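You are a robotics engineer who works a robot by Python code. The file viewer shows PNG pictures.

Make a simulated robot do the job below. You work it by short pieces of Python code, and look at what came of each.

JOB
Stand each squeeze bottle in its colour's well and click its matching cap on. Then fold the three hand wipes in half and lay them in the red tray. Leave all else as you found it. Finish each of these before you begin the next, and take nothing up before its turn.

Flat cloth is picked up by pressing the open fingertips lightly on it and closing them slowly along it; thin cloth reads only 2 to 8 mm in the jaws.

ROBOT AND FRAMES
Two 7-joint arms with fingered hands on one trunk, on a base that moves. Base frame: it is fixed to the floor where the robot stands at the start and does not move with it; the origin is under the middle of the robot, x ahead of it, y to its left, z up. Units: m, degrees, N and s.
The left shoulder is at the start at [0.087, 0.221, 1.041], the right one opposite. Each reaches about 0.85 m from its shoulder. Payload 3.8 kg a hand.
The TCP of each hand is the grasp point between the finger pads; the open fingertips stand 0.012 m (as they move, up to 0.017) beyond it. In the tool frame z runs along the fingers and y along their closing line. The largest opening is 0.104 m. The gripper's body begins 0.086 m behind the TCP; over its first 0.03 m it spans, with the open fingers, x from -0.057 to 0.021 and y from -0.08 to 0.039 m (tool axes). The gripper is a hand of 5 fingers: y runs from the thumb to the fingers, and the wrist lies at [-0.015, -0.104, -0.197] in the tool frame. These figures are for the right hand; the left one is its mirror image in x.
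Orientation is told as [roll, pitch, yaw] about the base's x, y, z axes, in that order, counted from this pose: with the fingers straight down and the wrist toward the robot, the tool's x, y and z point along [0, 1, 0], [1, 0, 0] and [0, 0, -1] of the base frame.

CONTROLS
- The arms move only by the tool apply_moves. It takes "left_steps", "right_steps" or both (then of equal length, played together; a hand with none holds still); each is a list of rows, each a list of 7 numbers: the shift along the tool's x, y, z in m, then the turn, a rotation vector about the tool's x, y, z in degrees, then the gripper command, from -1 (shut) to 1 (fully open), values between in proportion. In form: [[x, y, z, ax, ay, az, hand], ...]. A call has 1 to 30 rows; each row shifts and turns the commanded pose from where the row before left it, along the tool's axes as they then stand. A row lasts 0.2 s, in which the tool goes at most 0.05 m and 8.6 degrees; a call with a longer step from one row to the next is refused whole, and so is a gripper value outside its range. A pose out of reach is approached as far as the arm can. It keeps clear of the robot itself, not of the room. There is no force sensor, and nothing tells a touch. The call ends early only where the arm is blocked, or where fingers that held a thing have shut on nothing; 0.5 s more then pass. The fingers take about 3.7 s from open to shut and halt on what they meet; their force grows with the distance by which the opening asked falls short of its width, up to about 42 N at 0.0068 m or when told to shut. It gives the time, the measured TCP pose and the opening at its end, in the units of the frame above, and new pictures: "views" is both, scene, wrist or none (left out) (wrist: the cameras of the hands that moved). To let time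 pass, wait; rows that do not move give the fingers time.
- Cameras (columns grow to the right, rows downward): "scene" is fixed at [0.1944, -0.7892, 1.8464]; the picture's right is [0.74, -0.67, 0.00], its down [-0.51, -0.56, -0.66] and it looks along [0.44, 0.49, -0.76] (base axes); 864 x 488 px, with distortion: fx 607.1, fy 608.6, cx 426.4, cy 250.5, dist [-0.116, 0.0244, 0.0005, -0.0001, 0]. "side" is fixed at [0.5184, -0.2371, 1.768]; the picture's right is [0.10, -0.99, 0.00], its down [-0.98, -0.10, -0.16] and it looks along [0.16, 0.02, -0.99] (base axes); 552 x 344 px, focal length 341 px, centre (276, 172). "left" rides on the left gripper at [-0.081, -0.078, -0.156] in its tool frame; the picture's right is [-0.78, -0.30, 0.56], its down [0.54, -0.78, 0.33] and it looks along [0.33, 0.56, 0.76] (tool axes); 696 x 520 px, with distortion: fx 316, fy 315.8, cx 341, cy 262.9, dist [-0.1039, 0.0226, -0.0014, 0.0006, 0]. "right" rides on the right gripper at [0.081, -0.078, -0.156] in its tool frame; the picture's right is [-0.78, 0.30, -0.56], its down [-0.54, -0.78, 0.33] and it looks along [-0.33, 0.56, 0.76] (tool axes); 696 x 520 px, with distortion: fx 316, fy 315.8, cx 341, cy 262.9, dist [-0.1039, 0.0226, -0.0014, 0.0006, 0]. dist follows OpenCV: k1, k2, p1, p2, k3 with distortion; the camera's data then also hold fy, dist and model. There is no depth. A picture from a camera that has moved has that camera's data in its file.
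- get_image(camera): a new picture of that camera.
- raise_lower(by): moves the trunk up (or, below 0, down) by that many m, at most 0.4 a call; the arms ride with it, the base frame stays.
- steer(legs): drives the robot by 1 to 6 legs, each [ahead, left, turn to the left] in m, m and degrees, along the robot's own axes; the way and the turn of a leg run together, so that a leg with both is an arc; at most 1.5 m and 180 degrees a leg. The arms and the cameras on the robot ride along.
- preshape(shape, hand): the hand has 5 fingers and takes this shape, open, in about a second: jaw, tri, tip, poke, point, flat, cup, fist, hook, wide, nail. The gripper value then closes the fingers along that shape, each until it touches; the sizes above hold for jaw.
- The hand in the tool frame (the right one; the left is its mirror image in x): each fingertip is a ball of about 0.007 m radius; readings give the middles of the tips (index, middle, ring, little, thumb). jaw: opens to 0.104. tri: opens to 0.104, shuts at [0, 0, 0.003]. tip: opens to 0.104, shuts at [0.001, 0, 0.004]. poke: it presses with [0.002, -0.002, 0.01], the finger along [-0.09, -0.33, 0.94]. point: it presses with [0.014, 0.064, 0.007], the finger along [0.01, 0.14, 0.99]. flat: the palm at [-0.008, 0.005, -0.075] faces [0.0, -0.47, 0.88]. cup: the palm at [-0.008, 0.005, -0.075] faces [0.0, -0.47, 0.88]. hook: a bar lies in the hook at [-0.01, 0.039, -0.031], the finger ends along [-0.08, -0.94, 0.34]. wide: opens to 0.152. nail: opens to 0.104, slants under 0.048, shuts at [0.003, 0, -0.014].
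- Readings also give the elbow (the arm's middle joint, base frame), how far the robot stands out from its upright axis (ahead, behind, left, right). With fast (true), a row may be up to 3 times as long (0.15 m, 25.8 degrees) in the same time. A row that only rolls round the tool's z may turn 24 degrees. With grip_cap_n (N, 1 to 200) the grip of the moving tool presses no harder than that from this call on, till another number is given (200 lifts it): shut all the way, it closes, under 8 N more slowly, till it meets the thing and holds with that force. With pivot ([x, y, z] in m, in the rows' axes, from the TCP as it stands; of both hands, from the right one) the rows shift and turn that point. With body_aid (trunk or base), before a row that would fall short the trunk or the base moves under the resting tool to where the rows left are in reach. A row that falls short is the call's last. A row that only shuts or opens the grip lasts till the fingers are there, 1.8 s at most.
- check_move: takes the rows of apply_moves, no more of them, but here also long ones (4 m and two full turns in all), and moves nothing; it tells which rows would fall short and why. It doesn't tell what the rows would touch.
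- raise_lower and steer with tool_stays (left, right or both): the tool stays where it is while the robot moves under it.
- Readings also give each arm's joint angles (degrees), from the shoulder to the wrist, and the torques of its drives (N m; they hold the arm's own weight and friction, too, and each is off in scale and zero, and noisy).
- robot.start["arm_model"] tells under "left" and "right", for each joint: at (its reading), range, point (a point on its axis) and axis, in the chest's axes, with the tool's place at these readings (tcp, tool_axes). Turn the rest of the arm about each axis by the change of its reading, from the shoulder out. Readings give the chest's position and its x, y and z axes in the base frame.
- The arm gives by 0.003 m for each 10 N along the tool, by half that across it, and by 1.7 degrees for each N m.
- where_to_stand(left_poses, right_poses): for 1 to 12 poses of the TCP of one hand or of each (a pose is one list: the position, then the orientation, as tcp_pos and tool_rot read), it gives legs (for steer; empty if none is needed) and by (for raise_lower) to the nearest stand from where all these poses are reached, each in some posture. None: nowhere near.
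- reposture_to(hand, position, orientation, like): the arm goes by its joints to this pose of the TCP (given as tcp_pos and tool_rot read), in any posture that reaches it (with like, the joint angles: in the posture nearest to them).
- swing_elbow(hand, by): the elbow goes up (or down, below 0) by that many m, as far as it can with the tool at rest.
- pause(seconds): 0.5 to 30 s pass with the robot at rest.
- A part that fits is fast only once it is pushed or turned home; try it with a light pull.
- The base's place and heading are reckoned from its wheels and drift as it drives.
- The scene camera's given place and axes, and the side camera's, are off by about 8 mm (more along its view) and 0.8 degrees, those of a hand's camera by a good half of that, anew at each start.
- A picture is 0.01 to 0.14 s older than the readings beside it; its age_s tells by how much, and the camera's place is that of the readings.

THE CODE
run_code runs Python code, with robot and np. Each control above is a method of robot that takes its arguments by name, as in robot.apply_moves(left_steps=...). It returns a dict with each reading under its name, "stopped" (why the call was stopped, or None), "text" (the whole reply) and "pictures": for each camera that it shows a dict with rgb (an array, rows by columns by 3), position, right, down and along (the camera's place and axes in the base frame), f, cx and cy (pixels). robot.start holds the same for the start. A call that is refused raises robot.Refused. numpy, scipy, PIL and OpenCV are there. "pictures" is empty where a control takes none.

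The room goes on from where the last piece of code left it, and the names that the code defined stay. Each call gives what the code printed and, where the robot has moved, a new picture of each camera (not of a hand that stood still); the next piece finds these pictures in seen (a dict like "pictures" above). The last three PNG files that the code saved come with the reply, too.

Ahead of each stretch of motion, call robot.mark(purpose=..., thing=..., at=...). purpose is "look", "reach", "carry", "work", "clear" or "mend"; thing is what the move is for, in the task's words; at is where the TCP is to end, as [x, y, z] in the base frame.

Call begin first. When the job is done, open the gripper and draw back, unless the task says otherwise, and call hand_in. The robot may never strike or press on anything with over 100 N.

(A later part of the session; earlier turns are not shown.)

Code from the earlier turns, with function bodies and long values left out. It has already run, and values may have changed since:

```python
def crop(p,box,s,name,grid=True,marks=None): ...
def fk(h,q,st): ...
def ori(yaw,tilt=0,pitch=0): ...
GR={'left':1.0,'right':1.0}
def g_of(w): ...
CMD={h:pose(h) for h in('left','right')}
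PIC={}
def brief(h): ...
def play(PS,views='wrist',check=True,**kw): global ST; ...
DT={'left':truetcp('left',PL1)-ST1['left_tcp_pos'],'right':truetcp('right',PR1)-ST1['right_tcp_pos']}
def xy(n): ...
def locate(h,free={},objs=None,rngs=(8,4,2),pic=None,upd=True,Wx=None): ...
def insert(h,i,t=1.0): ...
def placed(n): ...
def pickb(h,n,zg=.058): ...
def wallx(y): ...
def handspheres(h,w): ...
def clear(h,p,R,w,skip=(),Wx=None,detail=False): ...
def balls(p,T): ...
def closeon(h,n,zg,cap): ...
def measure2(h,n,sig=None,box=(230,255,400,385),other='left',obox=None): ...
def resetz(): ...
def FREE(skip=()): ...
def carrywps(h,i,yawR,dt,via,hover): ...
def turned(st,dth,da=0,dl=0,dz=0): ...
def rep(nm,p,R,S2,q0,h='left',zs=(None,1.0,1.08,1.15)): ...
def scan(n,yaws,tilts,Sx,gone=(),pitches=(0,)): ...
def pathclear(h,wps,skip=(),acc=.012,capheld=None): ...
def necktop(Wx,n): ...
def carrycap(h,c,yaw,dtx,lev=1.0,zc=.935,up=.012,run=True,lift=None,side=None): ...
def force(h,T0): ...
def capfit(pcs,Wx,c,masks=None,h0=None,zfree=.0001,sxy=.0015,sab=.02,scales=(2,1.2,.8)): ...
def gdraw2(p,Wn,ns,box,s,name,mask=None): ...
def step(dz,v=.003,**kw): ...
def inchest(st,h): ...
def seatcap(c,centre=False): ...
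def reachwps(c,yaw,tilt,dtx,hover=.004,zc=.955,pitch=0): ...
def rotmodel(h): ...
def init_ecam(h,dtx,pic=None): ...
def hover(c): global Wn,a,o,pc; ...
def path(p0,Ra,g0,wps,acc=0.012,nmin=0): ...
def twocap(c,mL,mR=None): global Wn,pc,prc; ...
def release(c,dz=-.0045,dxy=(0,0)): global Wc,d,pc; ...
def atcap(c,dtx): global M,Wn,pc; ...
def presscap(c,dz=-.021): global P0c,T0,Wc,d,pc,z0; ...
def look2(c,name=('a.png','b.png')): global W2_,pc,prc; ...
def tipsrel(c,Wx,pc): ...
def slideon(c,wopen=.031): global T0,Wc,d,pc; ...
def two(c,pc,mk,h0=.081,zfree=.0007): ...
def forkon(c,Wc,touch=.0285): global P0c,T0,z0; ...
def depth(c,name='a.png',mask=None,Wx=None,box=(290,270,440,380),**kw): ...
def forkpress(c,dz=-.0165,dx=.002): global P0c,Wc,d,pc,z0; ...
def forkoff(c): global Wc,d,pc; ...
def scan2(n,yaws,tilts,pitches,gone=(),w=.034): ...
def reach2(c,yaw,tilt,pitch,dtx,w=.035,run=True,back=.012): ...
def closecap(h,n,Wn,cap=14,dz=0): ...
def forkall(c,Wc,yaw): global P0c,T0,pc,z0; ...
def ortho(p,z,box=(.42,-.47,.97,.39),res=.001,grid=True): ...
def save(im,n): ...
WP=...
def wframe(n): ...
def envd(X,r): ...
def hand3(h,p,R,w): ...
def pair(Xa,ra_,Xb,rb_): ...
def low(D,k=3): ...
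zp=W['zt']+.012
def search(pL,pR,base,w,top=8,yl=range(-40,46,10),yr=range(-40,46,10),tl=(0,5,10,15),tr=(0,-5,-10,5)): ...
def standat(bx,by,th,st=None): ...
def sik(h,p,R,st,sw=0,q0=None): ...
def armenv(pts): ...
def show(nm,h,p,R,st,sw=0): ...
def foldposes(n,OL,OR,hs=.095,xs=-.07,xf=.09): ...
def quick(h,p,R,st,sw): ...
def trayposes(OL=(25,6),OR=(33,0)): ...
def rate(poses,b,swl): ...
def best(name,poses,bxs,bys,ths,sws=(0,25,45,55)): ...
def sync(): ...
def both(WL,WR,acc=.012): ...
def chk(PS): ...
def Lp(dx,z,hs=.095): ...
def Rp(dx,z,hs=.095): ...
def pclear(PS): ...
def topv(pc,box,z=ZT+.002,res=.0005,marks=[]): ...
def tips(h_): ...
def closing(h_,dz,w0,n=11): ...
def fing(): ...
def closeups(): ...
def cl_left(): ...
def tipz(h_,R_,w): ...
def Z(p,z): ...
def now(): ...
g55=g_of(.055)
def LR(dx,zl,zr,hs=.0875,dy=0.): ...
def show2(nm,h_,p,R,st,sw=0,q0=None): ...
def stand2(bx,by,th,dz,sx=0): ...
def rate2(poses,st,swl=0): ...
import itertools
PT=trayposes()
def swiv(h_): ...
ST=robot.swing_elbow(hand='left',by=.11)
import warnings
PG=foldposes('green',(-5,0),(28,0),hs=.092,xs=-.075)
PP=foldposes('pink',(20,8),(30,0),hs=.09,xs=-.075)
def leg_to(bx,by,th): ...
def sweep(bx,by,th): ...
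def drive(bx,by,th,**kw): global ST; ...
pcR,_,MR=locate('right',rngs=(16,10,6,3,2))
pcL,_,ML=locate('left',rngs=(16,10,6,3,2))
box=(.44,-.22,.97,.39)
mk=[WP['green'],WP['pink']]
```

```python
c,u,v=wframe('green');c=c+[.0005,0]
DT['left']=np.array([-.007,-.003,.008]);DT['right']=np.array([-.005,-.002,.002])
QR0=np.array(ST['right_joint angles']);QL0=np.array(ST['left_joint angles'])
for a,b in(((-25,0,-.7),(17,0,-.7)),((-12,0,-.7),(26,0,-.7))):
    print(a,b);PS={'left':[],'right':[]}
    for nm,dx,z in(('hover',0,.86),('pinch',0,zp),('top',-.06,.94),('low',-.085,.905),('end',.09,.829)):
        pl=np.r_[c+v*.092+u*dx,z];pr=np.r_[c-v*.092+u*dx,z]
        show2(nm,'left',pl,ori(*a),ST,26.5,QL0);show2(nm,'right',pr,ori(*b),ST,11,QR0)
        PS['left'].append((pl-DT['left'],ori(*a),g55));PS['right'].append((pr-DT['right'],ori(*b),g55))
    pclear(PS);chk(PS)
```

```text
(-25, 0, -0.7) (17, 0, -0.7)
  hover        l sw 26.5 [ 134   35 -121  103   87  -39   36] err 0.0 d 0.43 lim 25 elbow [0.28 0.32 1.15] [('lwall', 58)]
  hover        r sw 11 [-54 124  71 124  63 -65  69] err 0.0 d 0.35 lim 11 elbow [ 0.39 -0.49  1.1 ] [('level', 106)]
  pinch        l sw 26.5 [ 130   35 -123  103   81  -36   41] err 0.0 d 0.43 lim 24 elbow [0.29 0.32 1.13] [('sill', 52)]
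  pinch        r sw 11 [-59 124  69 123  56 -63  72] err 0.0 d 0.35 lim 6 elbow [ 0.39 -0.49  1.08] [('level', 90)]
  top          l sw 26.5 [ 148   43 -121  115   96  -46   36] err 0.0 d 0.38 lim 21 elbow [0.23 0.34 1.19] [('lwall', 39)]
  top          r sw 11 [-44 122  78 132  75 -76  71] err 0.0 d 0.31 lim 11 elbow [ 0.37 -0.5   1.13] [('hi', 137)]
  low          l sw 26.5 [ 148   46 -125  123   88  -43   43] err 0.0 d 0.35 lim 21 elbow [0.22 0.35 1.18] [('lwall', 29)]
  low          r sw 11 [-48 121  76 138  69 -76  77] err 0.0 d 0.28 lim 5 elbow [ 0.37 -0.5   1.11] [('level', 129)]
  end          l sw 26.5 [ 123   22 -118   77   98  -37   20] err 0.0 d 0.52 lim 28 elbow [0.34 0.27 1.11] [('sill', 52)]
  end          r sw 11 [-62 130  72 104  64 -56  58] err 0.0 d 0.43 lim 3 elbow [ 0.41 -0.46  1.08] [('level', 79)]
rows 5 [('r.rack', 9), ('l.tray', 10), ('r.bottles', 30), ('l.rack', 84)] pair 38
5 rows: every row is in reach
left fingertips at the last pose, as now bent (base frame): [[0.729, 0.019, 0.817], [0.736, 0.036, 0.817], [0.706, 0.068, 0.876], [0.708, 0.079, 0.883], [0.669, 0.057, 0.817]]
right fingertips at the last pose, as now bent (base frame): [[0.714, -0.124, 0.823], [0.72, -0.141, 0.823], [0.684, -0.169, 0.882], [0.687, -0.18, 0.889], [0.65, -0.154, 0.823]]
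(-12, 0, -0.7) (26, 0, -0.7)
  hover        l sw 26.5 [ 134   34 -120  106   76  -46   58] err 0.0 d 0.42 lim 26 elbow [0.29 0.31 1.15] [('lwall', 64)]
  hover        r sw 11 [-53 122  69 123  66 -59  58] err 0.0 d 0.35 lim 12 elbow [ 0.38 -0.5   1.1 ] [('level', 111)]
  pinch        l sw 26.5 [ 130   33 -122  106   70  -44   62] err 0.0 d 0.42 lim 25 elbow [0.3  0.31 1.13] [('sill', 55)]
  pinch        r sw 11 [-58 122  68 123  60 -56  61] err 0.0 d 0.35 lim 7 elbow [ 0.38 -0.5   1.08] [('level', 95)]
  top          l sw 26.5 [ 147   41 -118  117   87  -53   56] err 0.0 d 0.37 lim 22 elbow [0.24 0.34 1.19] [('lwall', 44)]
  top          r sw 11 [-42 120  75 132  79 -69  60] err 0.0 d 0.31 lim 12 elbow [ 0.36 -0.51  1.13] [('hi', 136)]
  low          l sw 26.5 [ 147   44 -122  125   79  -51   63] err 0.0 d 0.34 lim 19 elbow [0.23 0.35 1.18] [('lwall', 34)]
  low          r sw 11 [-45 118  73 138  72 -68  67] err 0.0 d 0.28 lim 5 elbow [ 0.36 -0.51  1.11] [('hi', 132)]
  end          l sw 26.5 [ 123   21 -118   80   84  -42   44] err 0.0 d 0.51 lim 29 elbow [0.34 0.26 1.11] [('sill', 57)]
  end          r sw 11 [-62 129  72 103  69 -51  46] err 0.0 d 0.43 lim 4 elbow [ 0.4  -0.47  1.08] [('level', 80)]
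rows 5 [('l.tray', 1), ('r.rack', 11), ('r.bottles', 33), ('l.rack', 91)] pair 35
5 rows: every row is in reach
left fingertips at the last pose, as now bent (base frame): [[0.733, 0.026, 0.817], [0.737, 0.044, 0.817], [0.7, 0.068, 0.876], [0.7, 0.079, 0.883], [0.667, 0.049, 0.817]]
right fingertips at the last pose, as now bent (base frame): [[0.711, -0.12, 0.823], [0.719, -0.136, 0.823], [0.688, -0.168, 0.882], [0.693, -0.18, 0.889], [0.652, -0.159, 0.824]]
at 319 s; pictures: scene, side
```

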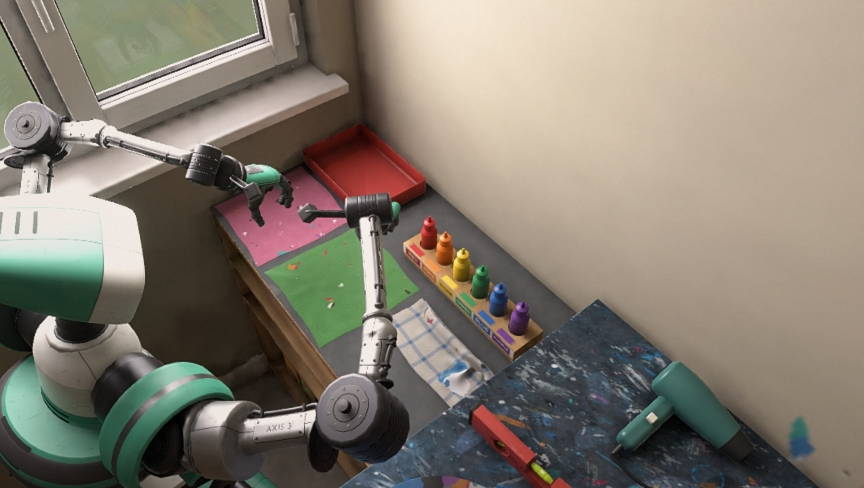

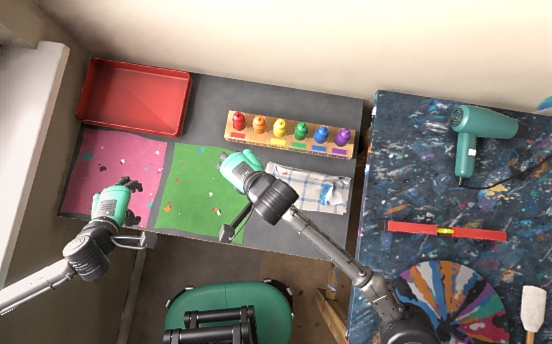

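```python
OL,OR=ori(-25,0,-.7),ori(17,0,-.7);g50=g_of(.05)
PS=both([(Lp(0,.87,.092),OL,g50,.04,.02),(Lp(0,.84,.092),OL,g50,.025,0)],[(Rp(0,.88,.092),OR,g50,.04,.02),(Rp(0,.84,.092),OR,g50,.025,0)])
if pclear(PS)>.012:
    play(PS);print(swiv('left'),swiv('right'))
    pcL,_,ML=locate('left',rngs=(12,8,4,2));pcR,_,MR=locate('right',rngs=(12,8,4,2))
    box=(.44,-.22,.77,.12);mk=[WP['green']]+list(tips('left'))+list(tips('right'))
    save(np.hstack([topv(pcL,box,marks=mk),topv(pcR,box,marks=mk)]),'t1.png')
```

```text
rows 9 [('l.tray', 79), ('r.rack', 98), ('r.bottles', 116), ('l.rack', 138)] pair 38
left tcp [0.6125, 0.0491, 0.8326] [0.0, -0.6, -24.9] w 0.05 elbow [0.297, 0.3178, 1.1169] q [125.5, 34.4, -116.6, 100.0, 81.6, -40.5, 36.8] lag [-0.4 -0.9  0.6] chest [0.0824, -0.0844, 1.0541] t 321.2
right tcp [0.5946, -0.1348, 0.838] [0.3, -0.8, 17.1] w 0.0503 elbow [0.382, -0.4769, 1.139] q [-41.0, 129.3, 51.1, 122.0, 63.0, -52.6, 75.5] lag [-0.7 -0.5  0. ] chest [0.0824, -0.0844, 1.0541] t 321.2
(21.9, [('sill', 38), ('lwall', 59)]) (23.4, [('level', 141), ('hi', 143)])
cam [-1.9 -0.7 -2.6] [ 0.3  -0.44 -0.15] n 127 mad 0.19
true tcp [0.6049 0.0458 0.8416] d told [-7.6 -3.3  9. ] d cmd [-8.  -4.2  9.6]
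cam [-0.6 -1.4  7.1] [ 0.53  0.43 -1.33] n 366 mad 0.32
true tcp [ 0.591  -0.1352  0.8427] d told [-3.6 -0.4  4.7] d cmd [-4.3 -0.8  4.7]
at 321 s; pictures: scene, right, left, side, t1.png
```

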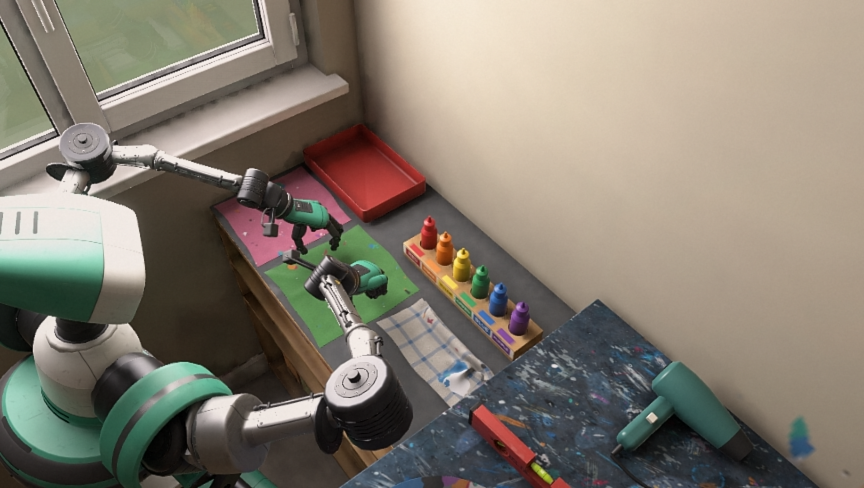

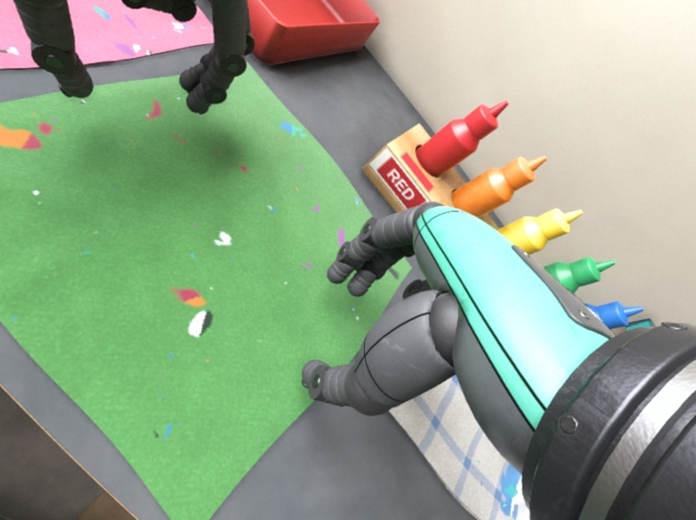

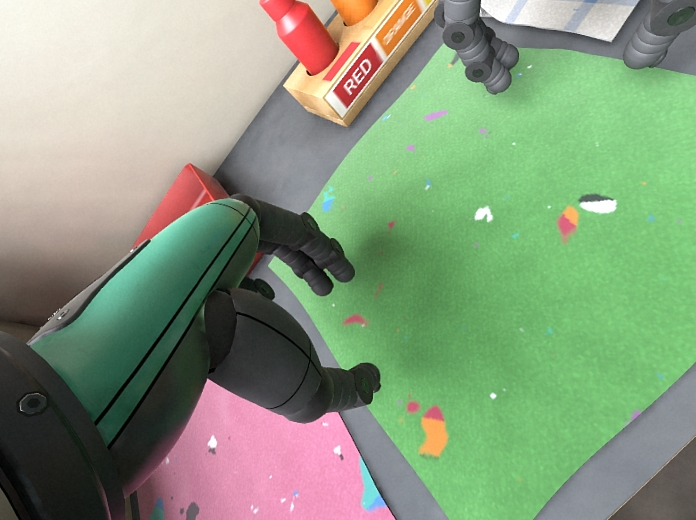

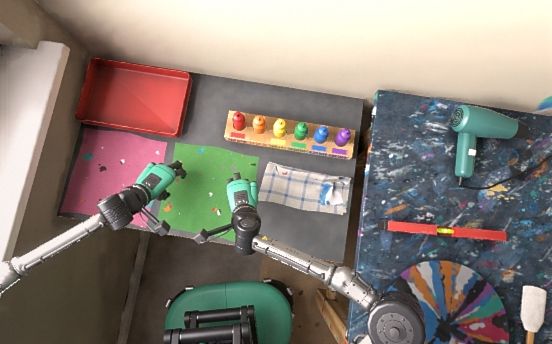

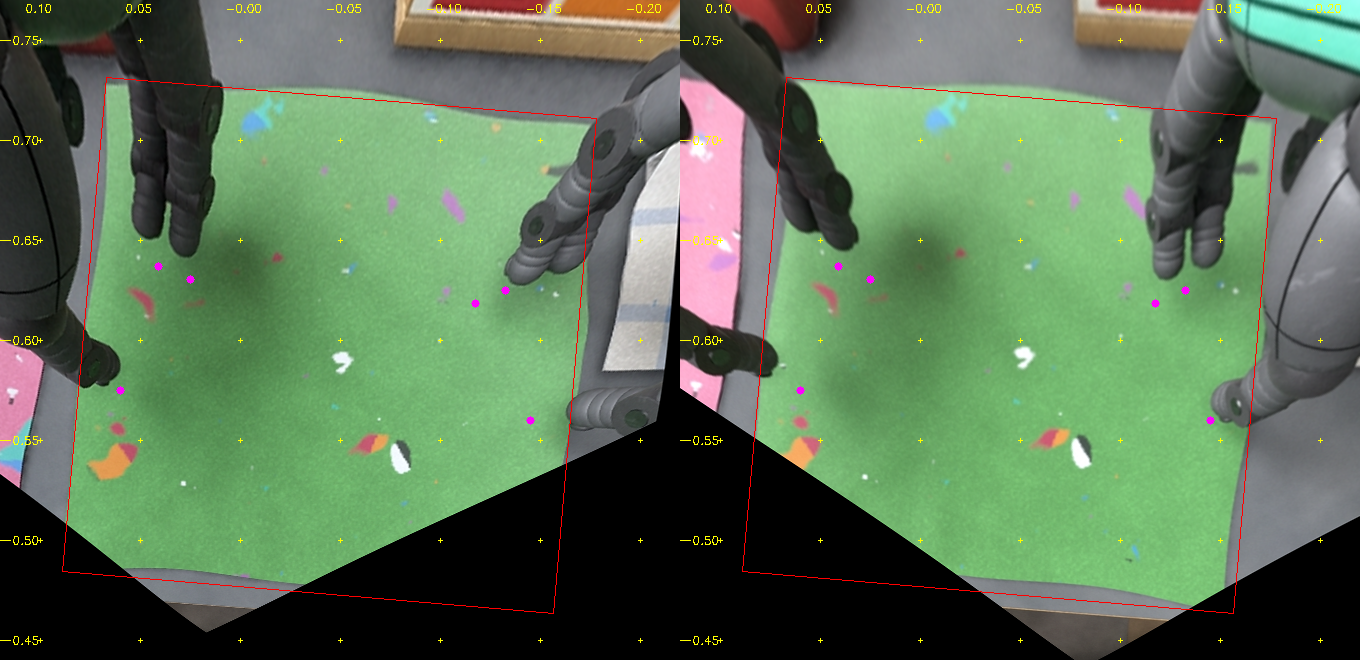

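```python
ST=robot.swing_elbow(hand='left',by=.05);print(ST['stopped'],swiv('left'));brief('left')
TQ={h_:np.array(ST[h_+'_joint torques']) for h_ in('left','right')}
pL=Lp(0,0,.092);pR=Rp(0,0,.092)
PS={'left':[(Z(pL,z),OL,g50) for z in(.828,.820,.813,.8095,.808)],'right':[(Z(pR,z),OR,g50) for z in(.833,.824,.816,.8115,.8096)]}
play(PS);fing();print(swiv('left'))
```

```text
None (38.6, [('lwall', 90), ('sill', 99)])
left tcp [0.6124, 0.0494, 0.8321] [-0.1, -0.6, -24.9] w 0.05 elbow [0.297, 0.287, 1.171] q [138.2, 26.8, -133.1, 100.0, 92.0, -28.3, 38.1] lag [-0.5 -0.6  0.1] chest [0.0823, -0.0842, 1.0542] t 322.3
left tcp [0.6131, 0.05, 0.8119] [0.0, -0.6, -24.8] w 0.05 elbow [0.3031, 0.303, 1.1349] q [130.2, 30.4, -126.1, 99.4, 83.4, -33.0, 39.8] lag [-0.8 -1.3  3.9] chest [0.0812, -0.0847, 1.0528] t 323.7
right tcp [0.5943, -0.1354, 0.8139] [0.3, -0.7, 17.2] w 0.0507 elbow [0.3879, -0.473, 1.129] q [-43.7, 130.1, 49.9, 121.4, 59.0, -51.0, 78.0] lag [-0.4  0.1  4.3] chest [0.0812, -0.0847, 1.0528] t 323.7
left F -4.7 w 0.05 [[-0.0082, 0.0319, 0.0043], [0.0092, 0.0314, 0.0038], [0.0007, -0.0335, 0.0034]]
right F -7.2 w 0.0507 [[0.0088, 0.0316, 0.0041], [-0.0076, 0.0333, 0.0037], [-0.0002, -0.0326, 0.0029]]
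(30.5, [('sill', 60), ('lwall', 75)])
at 324 s; pictures: scene, right, left, side
```

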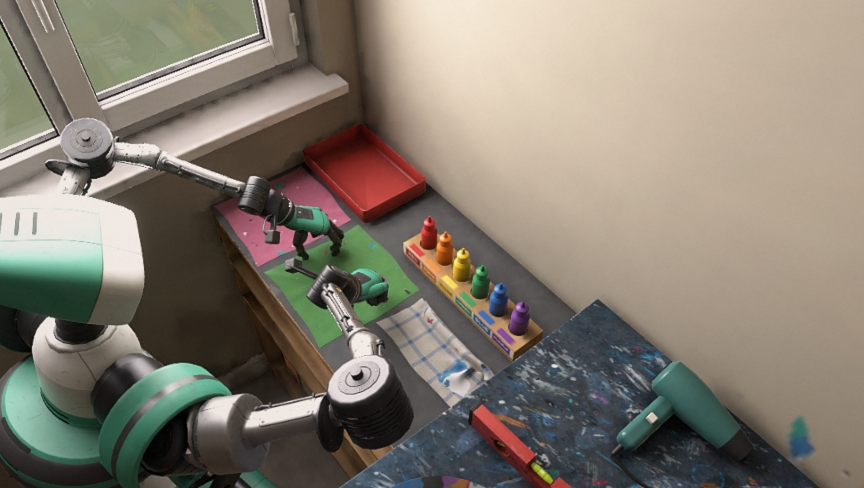

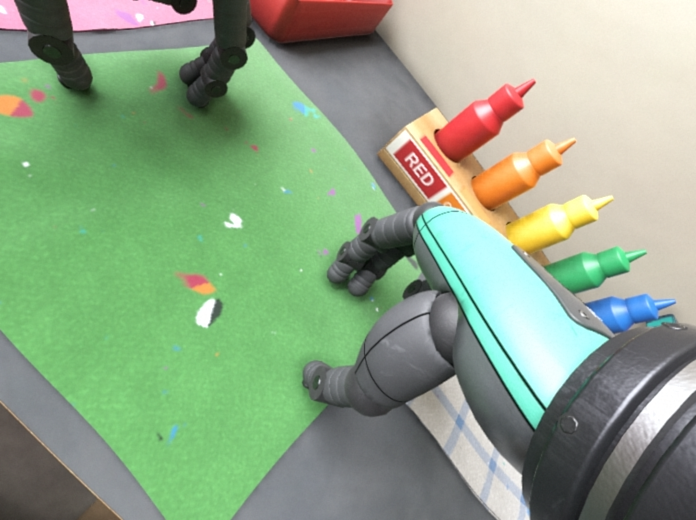

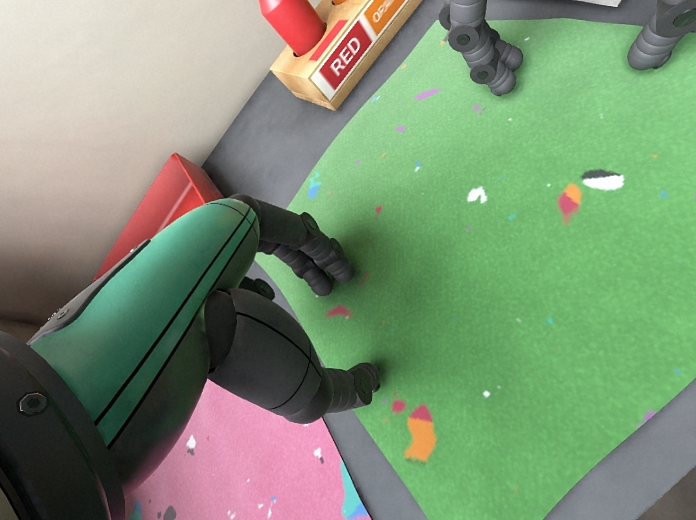

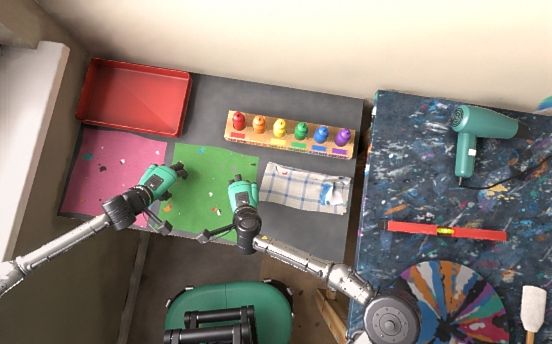

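```python
robot.mark(purpose='work',thing='green hand wipe',at=[float(x) for x in CMD['left'][0]])
ws=[.045,.04,.035]
play({k:[(*CMD[k],g_of(w_)) for w_ in ws] for k in('left','right')},check=False)
fing();closeups();print(swiv('left'))
```

```text
STOPPED stopped in row 1 (left hand): the held thing left the tool; the commanded pose is now the measured one
left tcp [0.615, 0.0493, 0.8125] [-0.1, -0.6, -24.8] w 0.05 elbow [0.3031, 0.303, 1.1349] q [130.3, 30.4, -125.9, 99.2, 83.7, -33.0, 39.6] lag [0. 0. 0.] chest [0.0825, -0.0847, 1.0527] t 325.4
right tcp [0.595, -0.1361, 0.8131] [-0.1, -0.9, 16.8] w 0.0163 elbow [0.389, -0.4729, 1.1291] q [-43.6, 130.2, 49.8, 121.7, 58.3, -51.7, 79.0] lag [0. 0. 0.] chest [0.0825, -0.0847, 1.0527] t 325.4
left F -2.2 w 0.05 [[-0.0089, 0.0336, 0.0037], [0.0094, 0.0299, 0.0037], [0.0001, -0.0328, 0.0028]]
right F -2.6 w 0.0163 [[0.0082, 0.0123, 0.0027], [-0.0092, 0.0143, 0.003], [-0.0003, -0.01, 0.0008]]
(30.4, [('sill', 60), ('lwall', 75)])
at 325 s; pictures: scene, right, side, c1.png
```

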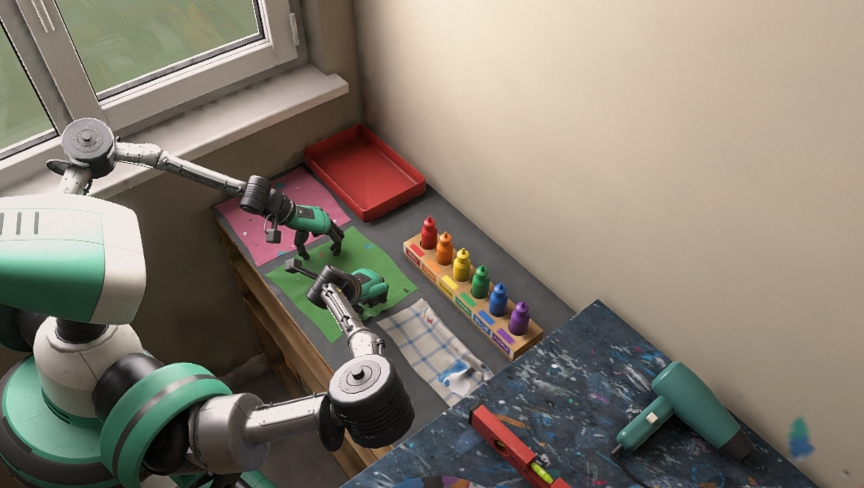

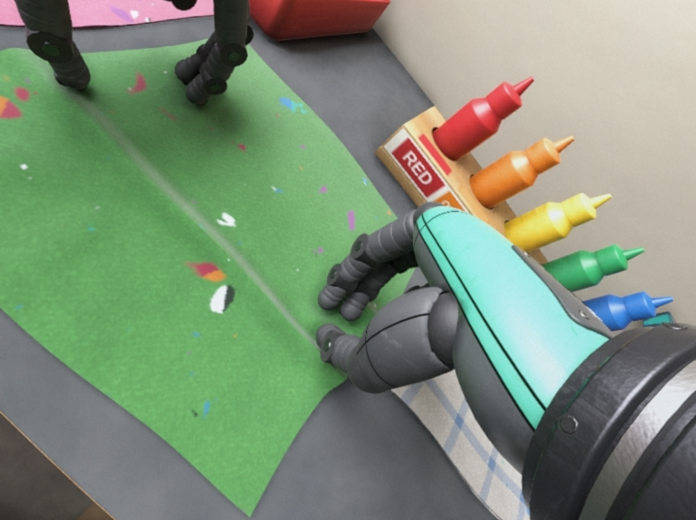

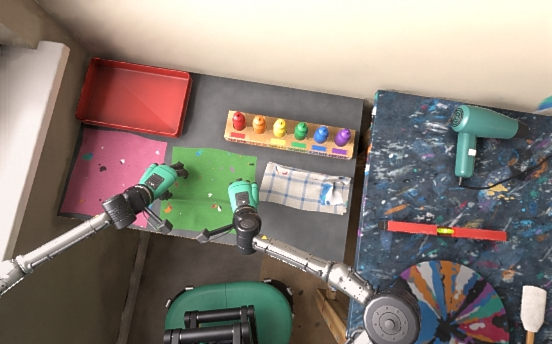

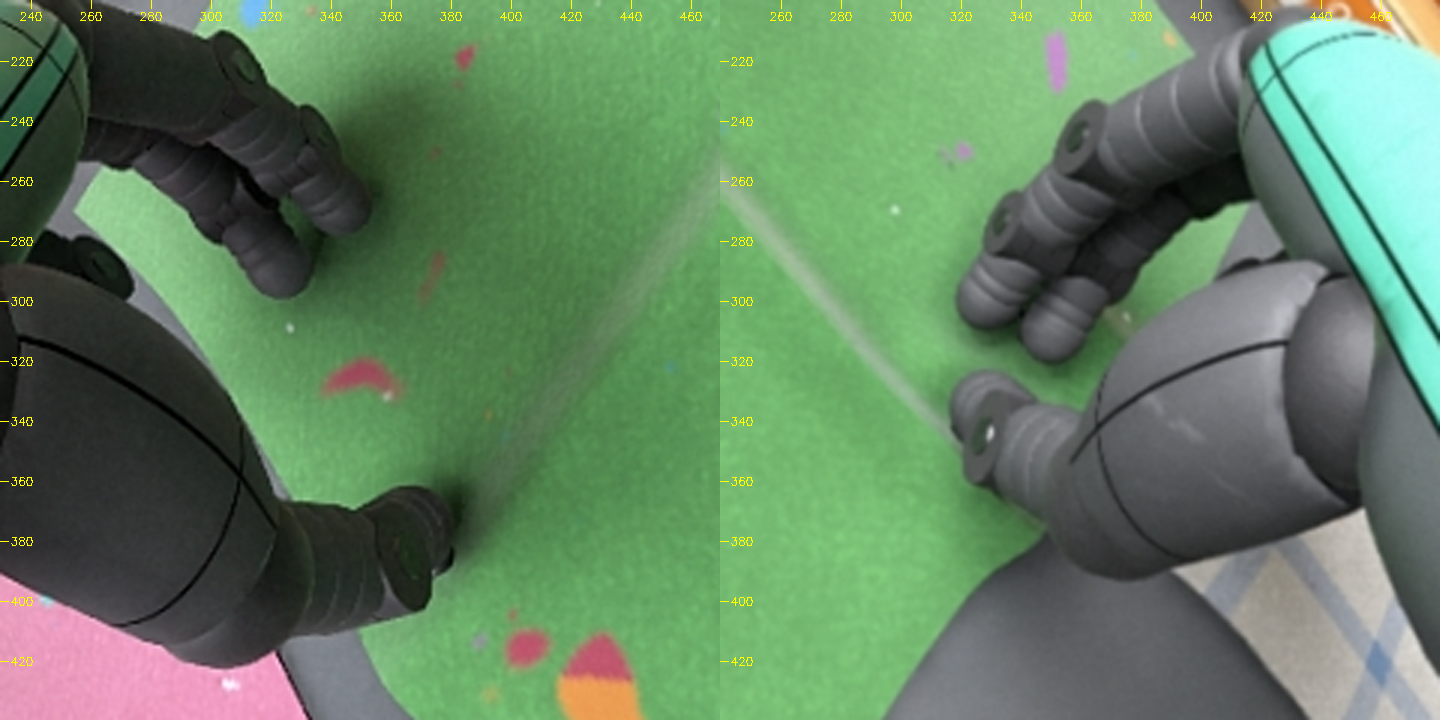

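```python
GR['left']=GR['right']=g_of(.045)
now()
a=crop(PIC['left'],(420,0,696,200),3,'c2.png');b=crop(PIC['right'],(0,0,276,200),3,'c2.png')
save(np.hstack([b,a]),'c2.png')
pcL,_,ML=locate('left',upd=False);pcR,_,MR=locate('right',upd=False)
mk=[WP['green']]
save(np.hstack([topv(pcL,box,marks=mk),topv(pcR,box,marks=mk)]),'t1.png')
save(PIC['left']['rgb'],'l.png')
```

```text
left [[-8.0, 30.0, 6.0], [9.0, 29.0, 6.0], [-0.0, -35.0, 4.0]]
right [[8.0, 12.0, 4.0], [-9.0, 14.0, 4.0], [1.0, -10.0, 2.0]]
cam [-2.6 -0.3 -2.2] [ 0.29 -0.45 -0.13] n 74 mad 0.13
true tcp [0.6066 0.0462 0.8217] d told [-8.4 -3.1  9.2] d cmd [-8.4 -3.1  9.2]
cam [-0.6 -0.7  8.7] [ 0.57  0.69 -1.44] n 492 mad 0.31
true tcp [ 0.5909 -0.1362  0.819 ] d told [-4.1 -0.1  5.9] d cmd [-4.1 -0.1  5.9]
at 325 s; pictures: scene, side, c2.png, t1.png, l.png
```

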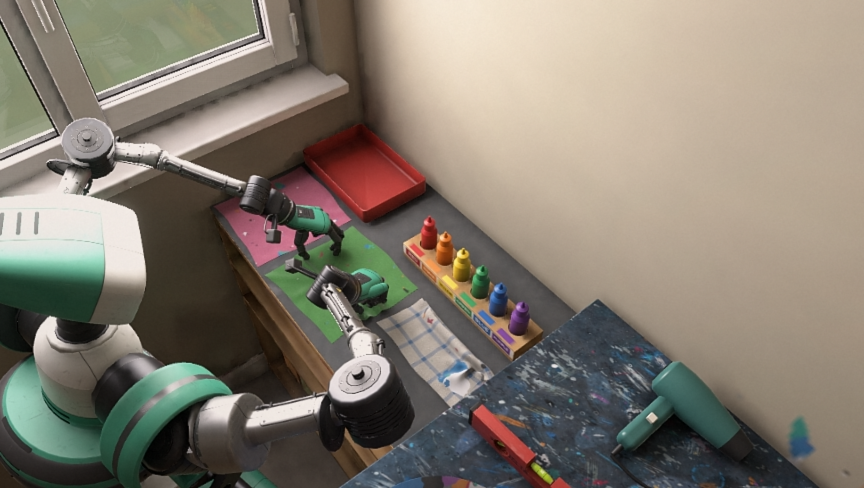

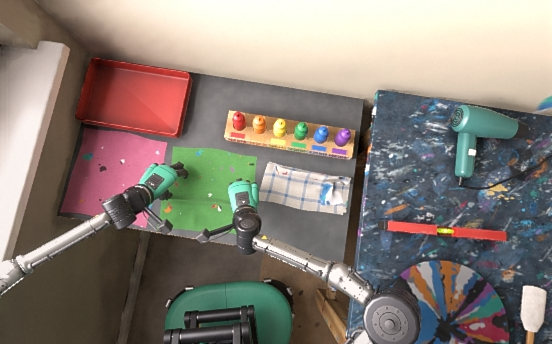

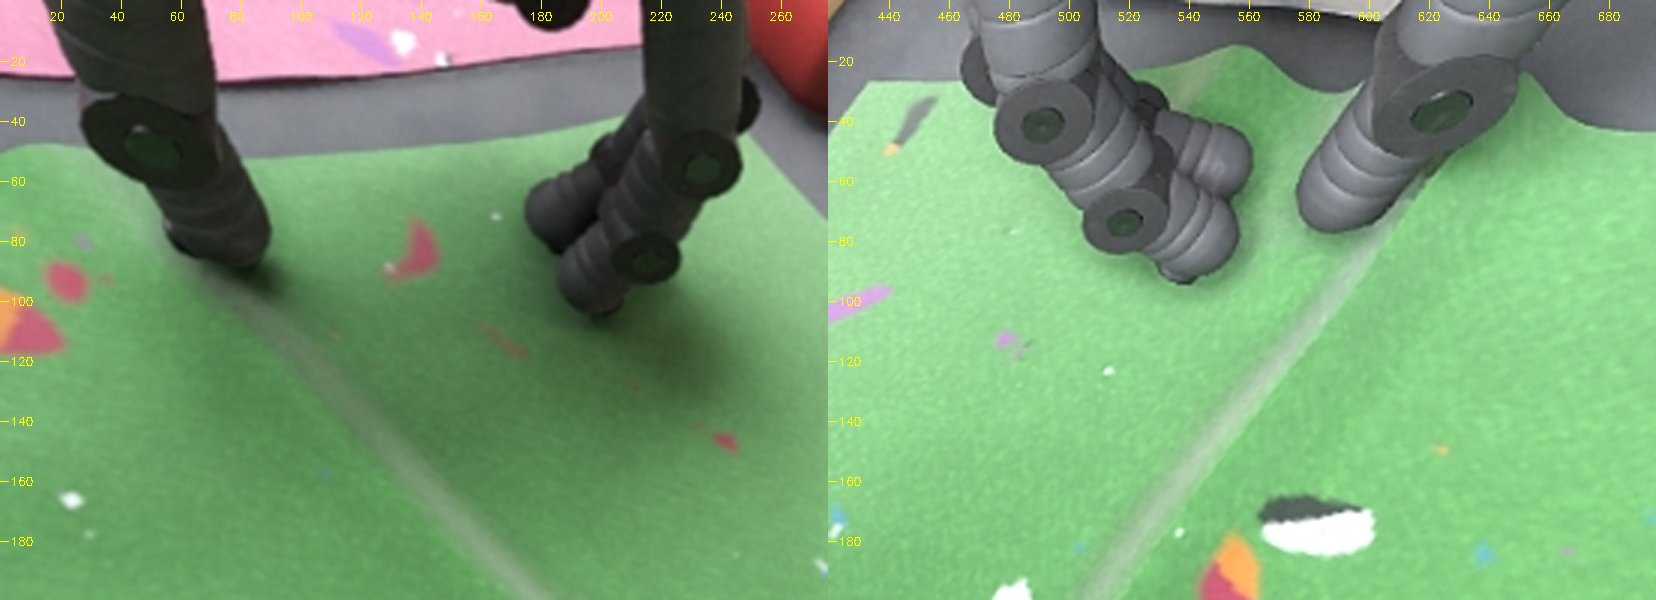

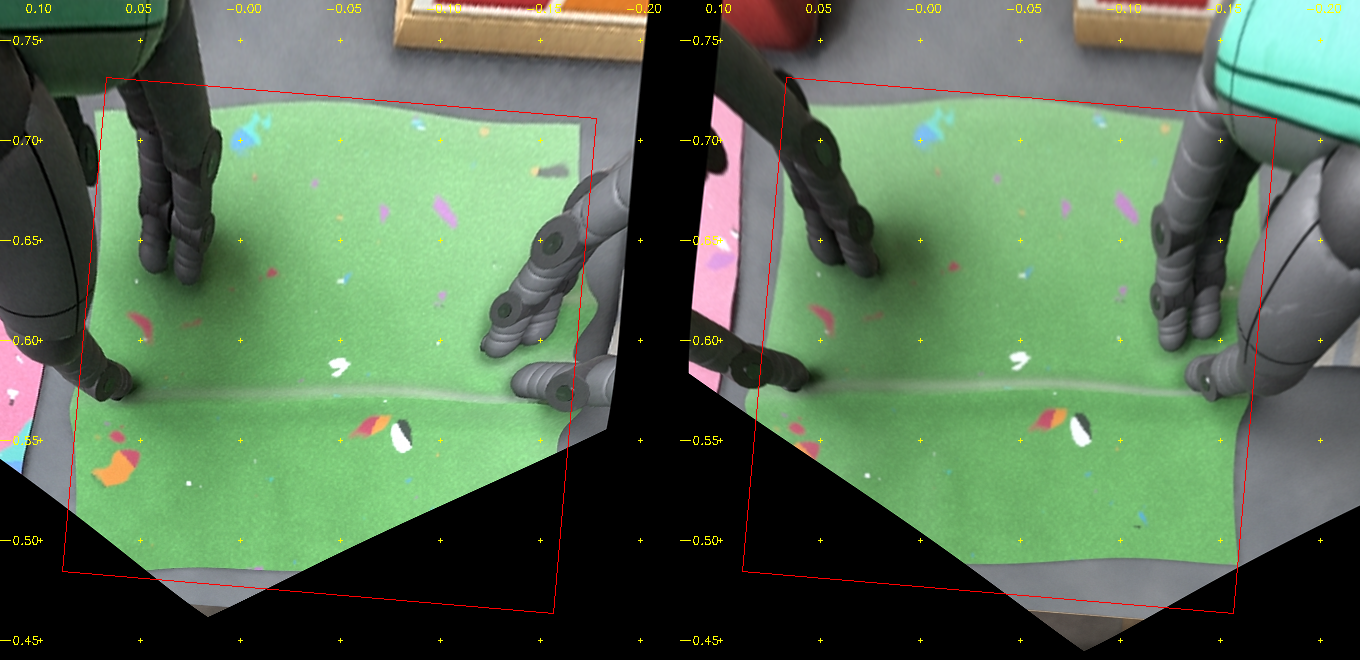

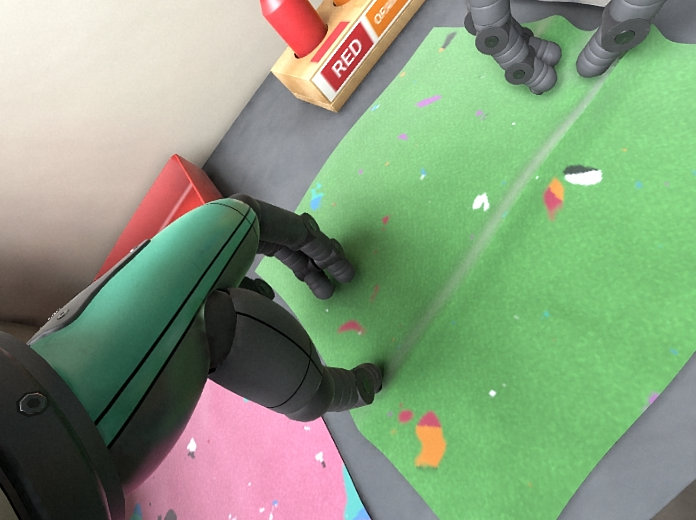

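```python
DT['left']=np.array([-.008,-.0035,.009]);DT['right']=np.array([-.004,-.0005,.005])
ZC={'left':.8083,'right':.8103}   # told height of a tip's centre when it rests on the cloth
g62=g_of(.062);OLd,ORd=ori(-25,0,3.5),ori(17,0,3.5)
pL=np.array([.602,.048,0])-DT['left'];pR=np.array([.594,-.135,0])-DT['right'];U=np.r_[u,0];V=np.r_[v,0]
robot.mark(purpose='mend',thing='green hand wipe',at=[float(pL[0]),float(pL[1]),.812])
PS={}
for k,p0,O in(('left',pL,OLd),('right',pR,ORd)):
    zc=ZC[k]+.0061;a=CMD[k][0]
    PS[k]=[(Z(a,zc+.006),CMD[k][1],g_of(.045)),(Z(a,zc+.014),O,g62)]+[(Z(a+(p0-a)*t,zc+.016+.0003*i),O,g62) for i,t in enumerate((.3,.6,.9,1,1))]+[(Z(p0,zc+d),O,g62) for d in(.010,.003,-.001,-.0025)]
play(PS,check=False);fing()
robot.mark(purpose='work',thing='green hand wipe',at=[float(x) for x in CMD['left'][0]-U*.016])
PS={k:[(CMD[k][0]+U*d,CMD[k][1],g62) for d in(.004,.011,.017,.02,.02,.017,.011,.004,-.003,-.009,-.014,-.016)] for k in('left','right')}
play(PS,check=False);fing();print(swiv('left'))
pcL,_,ML=locate('left',upd=False);pcR,_,MR=locate('right',upd=False)
save(np.hstack([topv(pcL,box,marks=mk),topv(pcR,box,marks=mk)]),'t1.png')
```

```text
left tcp [0.6103, 0.0516, 0.8135] [0.1, 3.0, -24.9] w 0.0485 elbow [0.306, 0.3, 1.1341] q [129.7, 29.7, -124.4, 97.4, 89.0, -37.0, 34.7] lag [0.3 0.1 1.6] chest [0.0821, -0.0849, 1.053] t 328.2
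right tcp [0.5986, -0.1343, 0.8158] [0.2, 2.8, 17.1] w 0.0599 elbow [0.3929, -0.4639, 1.1349] q [-43.1, 132.3, 50.2, 117.9, 66.6, -51.0, 73.2] lag [0.6 0.2 1.9] chest [0.0821, -0.0849, 1.053] t 328.2
left F -4.0 w 0.0485 [[-0.0091, 0.0335, 0.0026], [0.0086, 0.0302, 0.0021], [-0.0014, -0.0261, 0.002]]
right F -5.2 w 0.0599 [[0.0097, 0.0381, 0.0044], [-0.0088, 0.0369, 0.0038], [0.0002, -0.0391, 0.0028]]
left tcp [0.5948, 0.0529, 0.8141] [0.2, 2.7, -24.8] w 0.0614 elbow [0.297, 0.312, 1.13] q [129.4, 32.8, -122.8, 101.9, 84.4, -38.7, 38.1] lag [0.7 0.  2.2] chest [0.0824, -0.0846, 1.053] t 331.2
right tcp [0.5839, -0.132, 0.8158] [0.2, 2.7, 17.1] w 0.0607 elbow [0.3902, -0.4659, 1.138] q [-42.1, 131.7, 49.7, 121.1, 65.0, -52.0, 75.9] lag [1.8 1.1 1.9] chest [0.0824, -0.0846, 1.053] t 331.2
left F -6.7 w 0.0614 [[-0.0091, 0.038, 0.0035], [0.0081, 0.0363, 0.0042], [-0.0009, -0.0393, 0.0017]]
right F -6.4 w 0.0607 [[0.0097, 0.0381, 0.0044], [-0.0079, 0.0345, 0.0044], [0.0002, -0.0391, 0.0028]]
(27.2, [('sill', 53), ('lwall', 66)])
cam [-3.2  0.2 -2.6] [ 0.14 -0.49 -0.13] n 53 mad 0.13
true tcp [0.5865 0.0499 0.823 ] d told [-8.3 -3.   8.9] d cmd [-7.5 -3.  11.1]
cam [ 0.7 -1.  12.2] [ 0.61  1.32 -1.44] n 535 mad 0.3
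true tcp [ 0.5792 -0.1318  0.8242] d told [-4.7  0.2  8.4] d cmd [-2.8  1.3 10.3]
at 332 s; pictures: scene, right, left, side, t1.png
```

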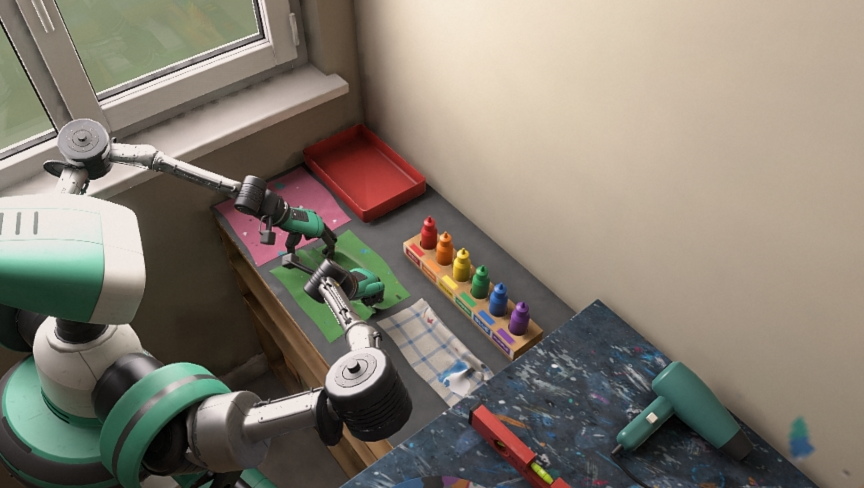

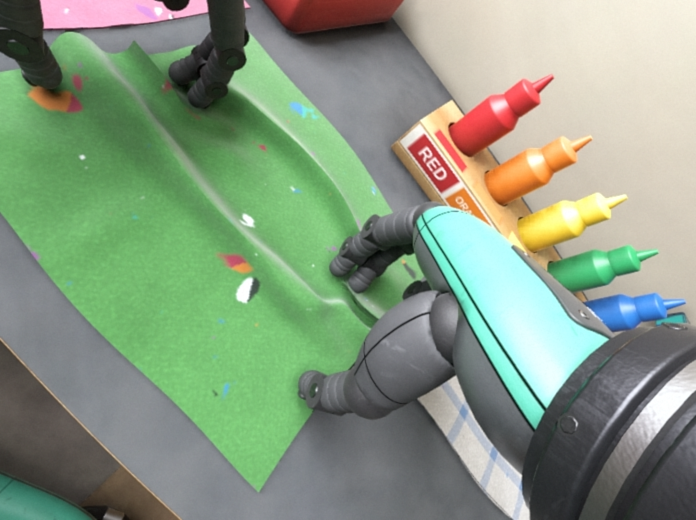

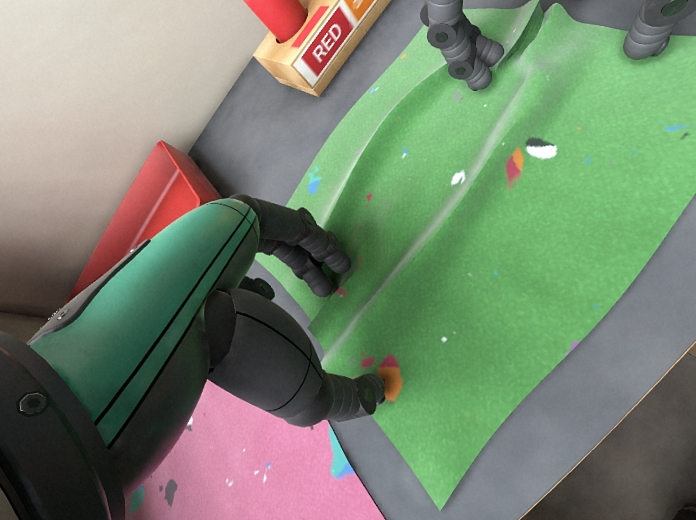

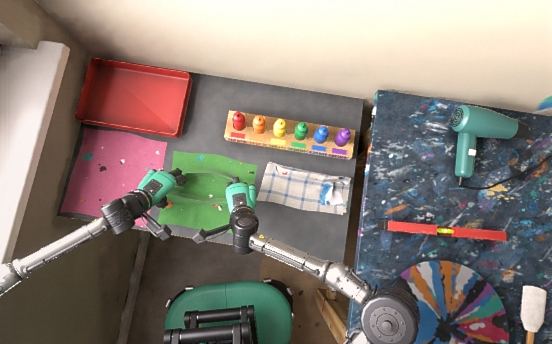

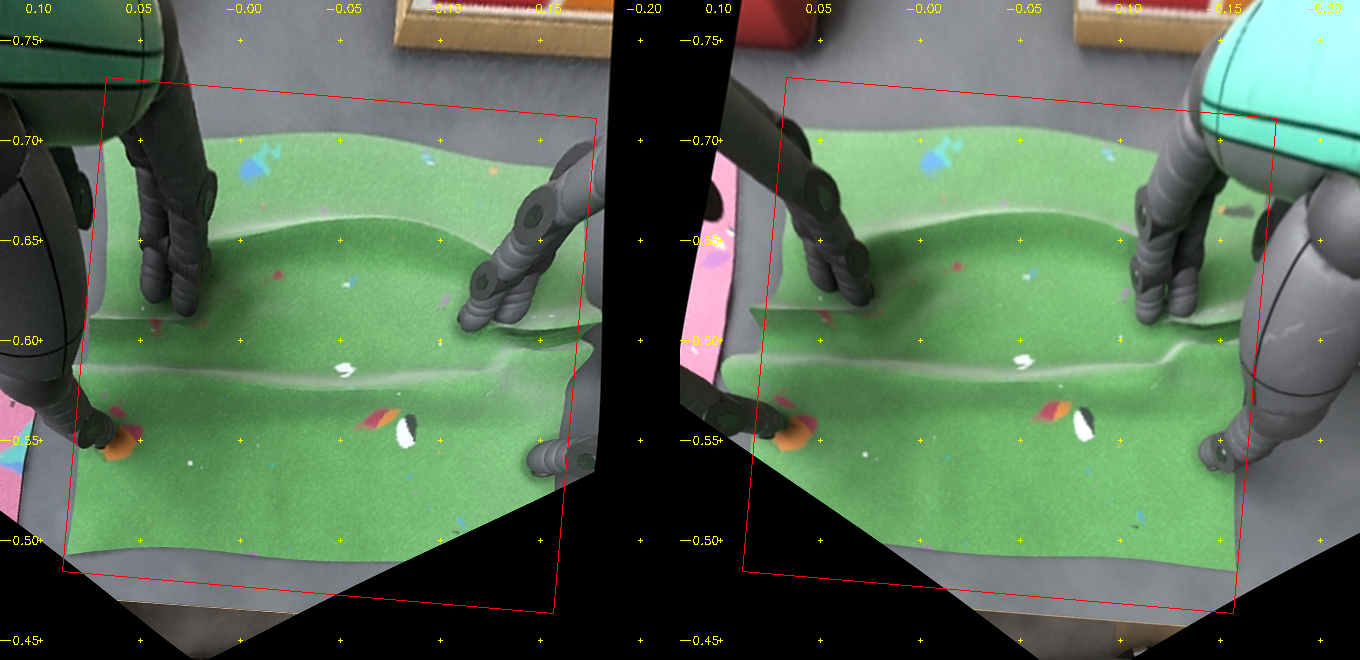

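```python
g52=g_of(.052)
pL=np.array([.5995,.046,0])-DT['left'];pR=np.array([.590,-.135,0])-DT['right']
PS={}
for k,p0,O in(('left',pL,OL),('right',pR,OR)):
    zc=ZC[k]+.0036;a=CMD[k][0]
    PS[k]=[(Z(a,zc+.005),CMD[k][1],g62),(Z((a+p0)/2,zc+.004),O,g_of(.058)),(Z(p0,zc+.002),O,g52),(Z(p0,zc+.0012),O,g52)]+[(Z(p0,zc+.0011+.00001*(i%2)),O,-1.) for i in range(6)]
robot.mark(purpose='work',thing='green hand wipe',at=[float(x) for x in PS['left'][-1][0]])
play(PS,check=False);fing();closeups()
```

```text
STOPPED stopped in row 1 (left hand): the held thing left the tool; the commanded pose is now the measured one
left tcp [0.5938, 0.0528, 0.8144] [0.0, 2.8, -24.8] w 0.0625 elbow [0.297, 0.313, 1.13] q [129.4, 33.0, -122.8, 102.2, 84.4, -38.8, 38.3] lag [0. 0. 0.] chest [0.0825, -0.0846, 1.053] t 332.6
right tcp [0.5821, -0.1317, 0.8163] [0.1, 2.9, 17.2] w 0.0607 elbow [0.389, -0.4673, 1.1379] q [-41.9, 131.7, 49.7, 121.4, 65.3, -52.2, 75.8] lag [0. 0. 0.] chest [0.0825, -0.0846, 1.053] t 332.6
left F -1.3 w 0.0625 [[-0.0076, 0.0375, 0.0044], [0.0088, 0.0377, 0.0037], [-0.0009, -0.0393, 0.0017]]
right F -1.3 w 0.0607 [[0.0097, 0.0381, 0.0044], [-0.0087, 0.037, 0.0036], [0.0002, -0.0391, 0.0028]]
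at 333 s; pictures: scene, left, side, c1.png
```

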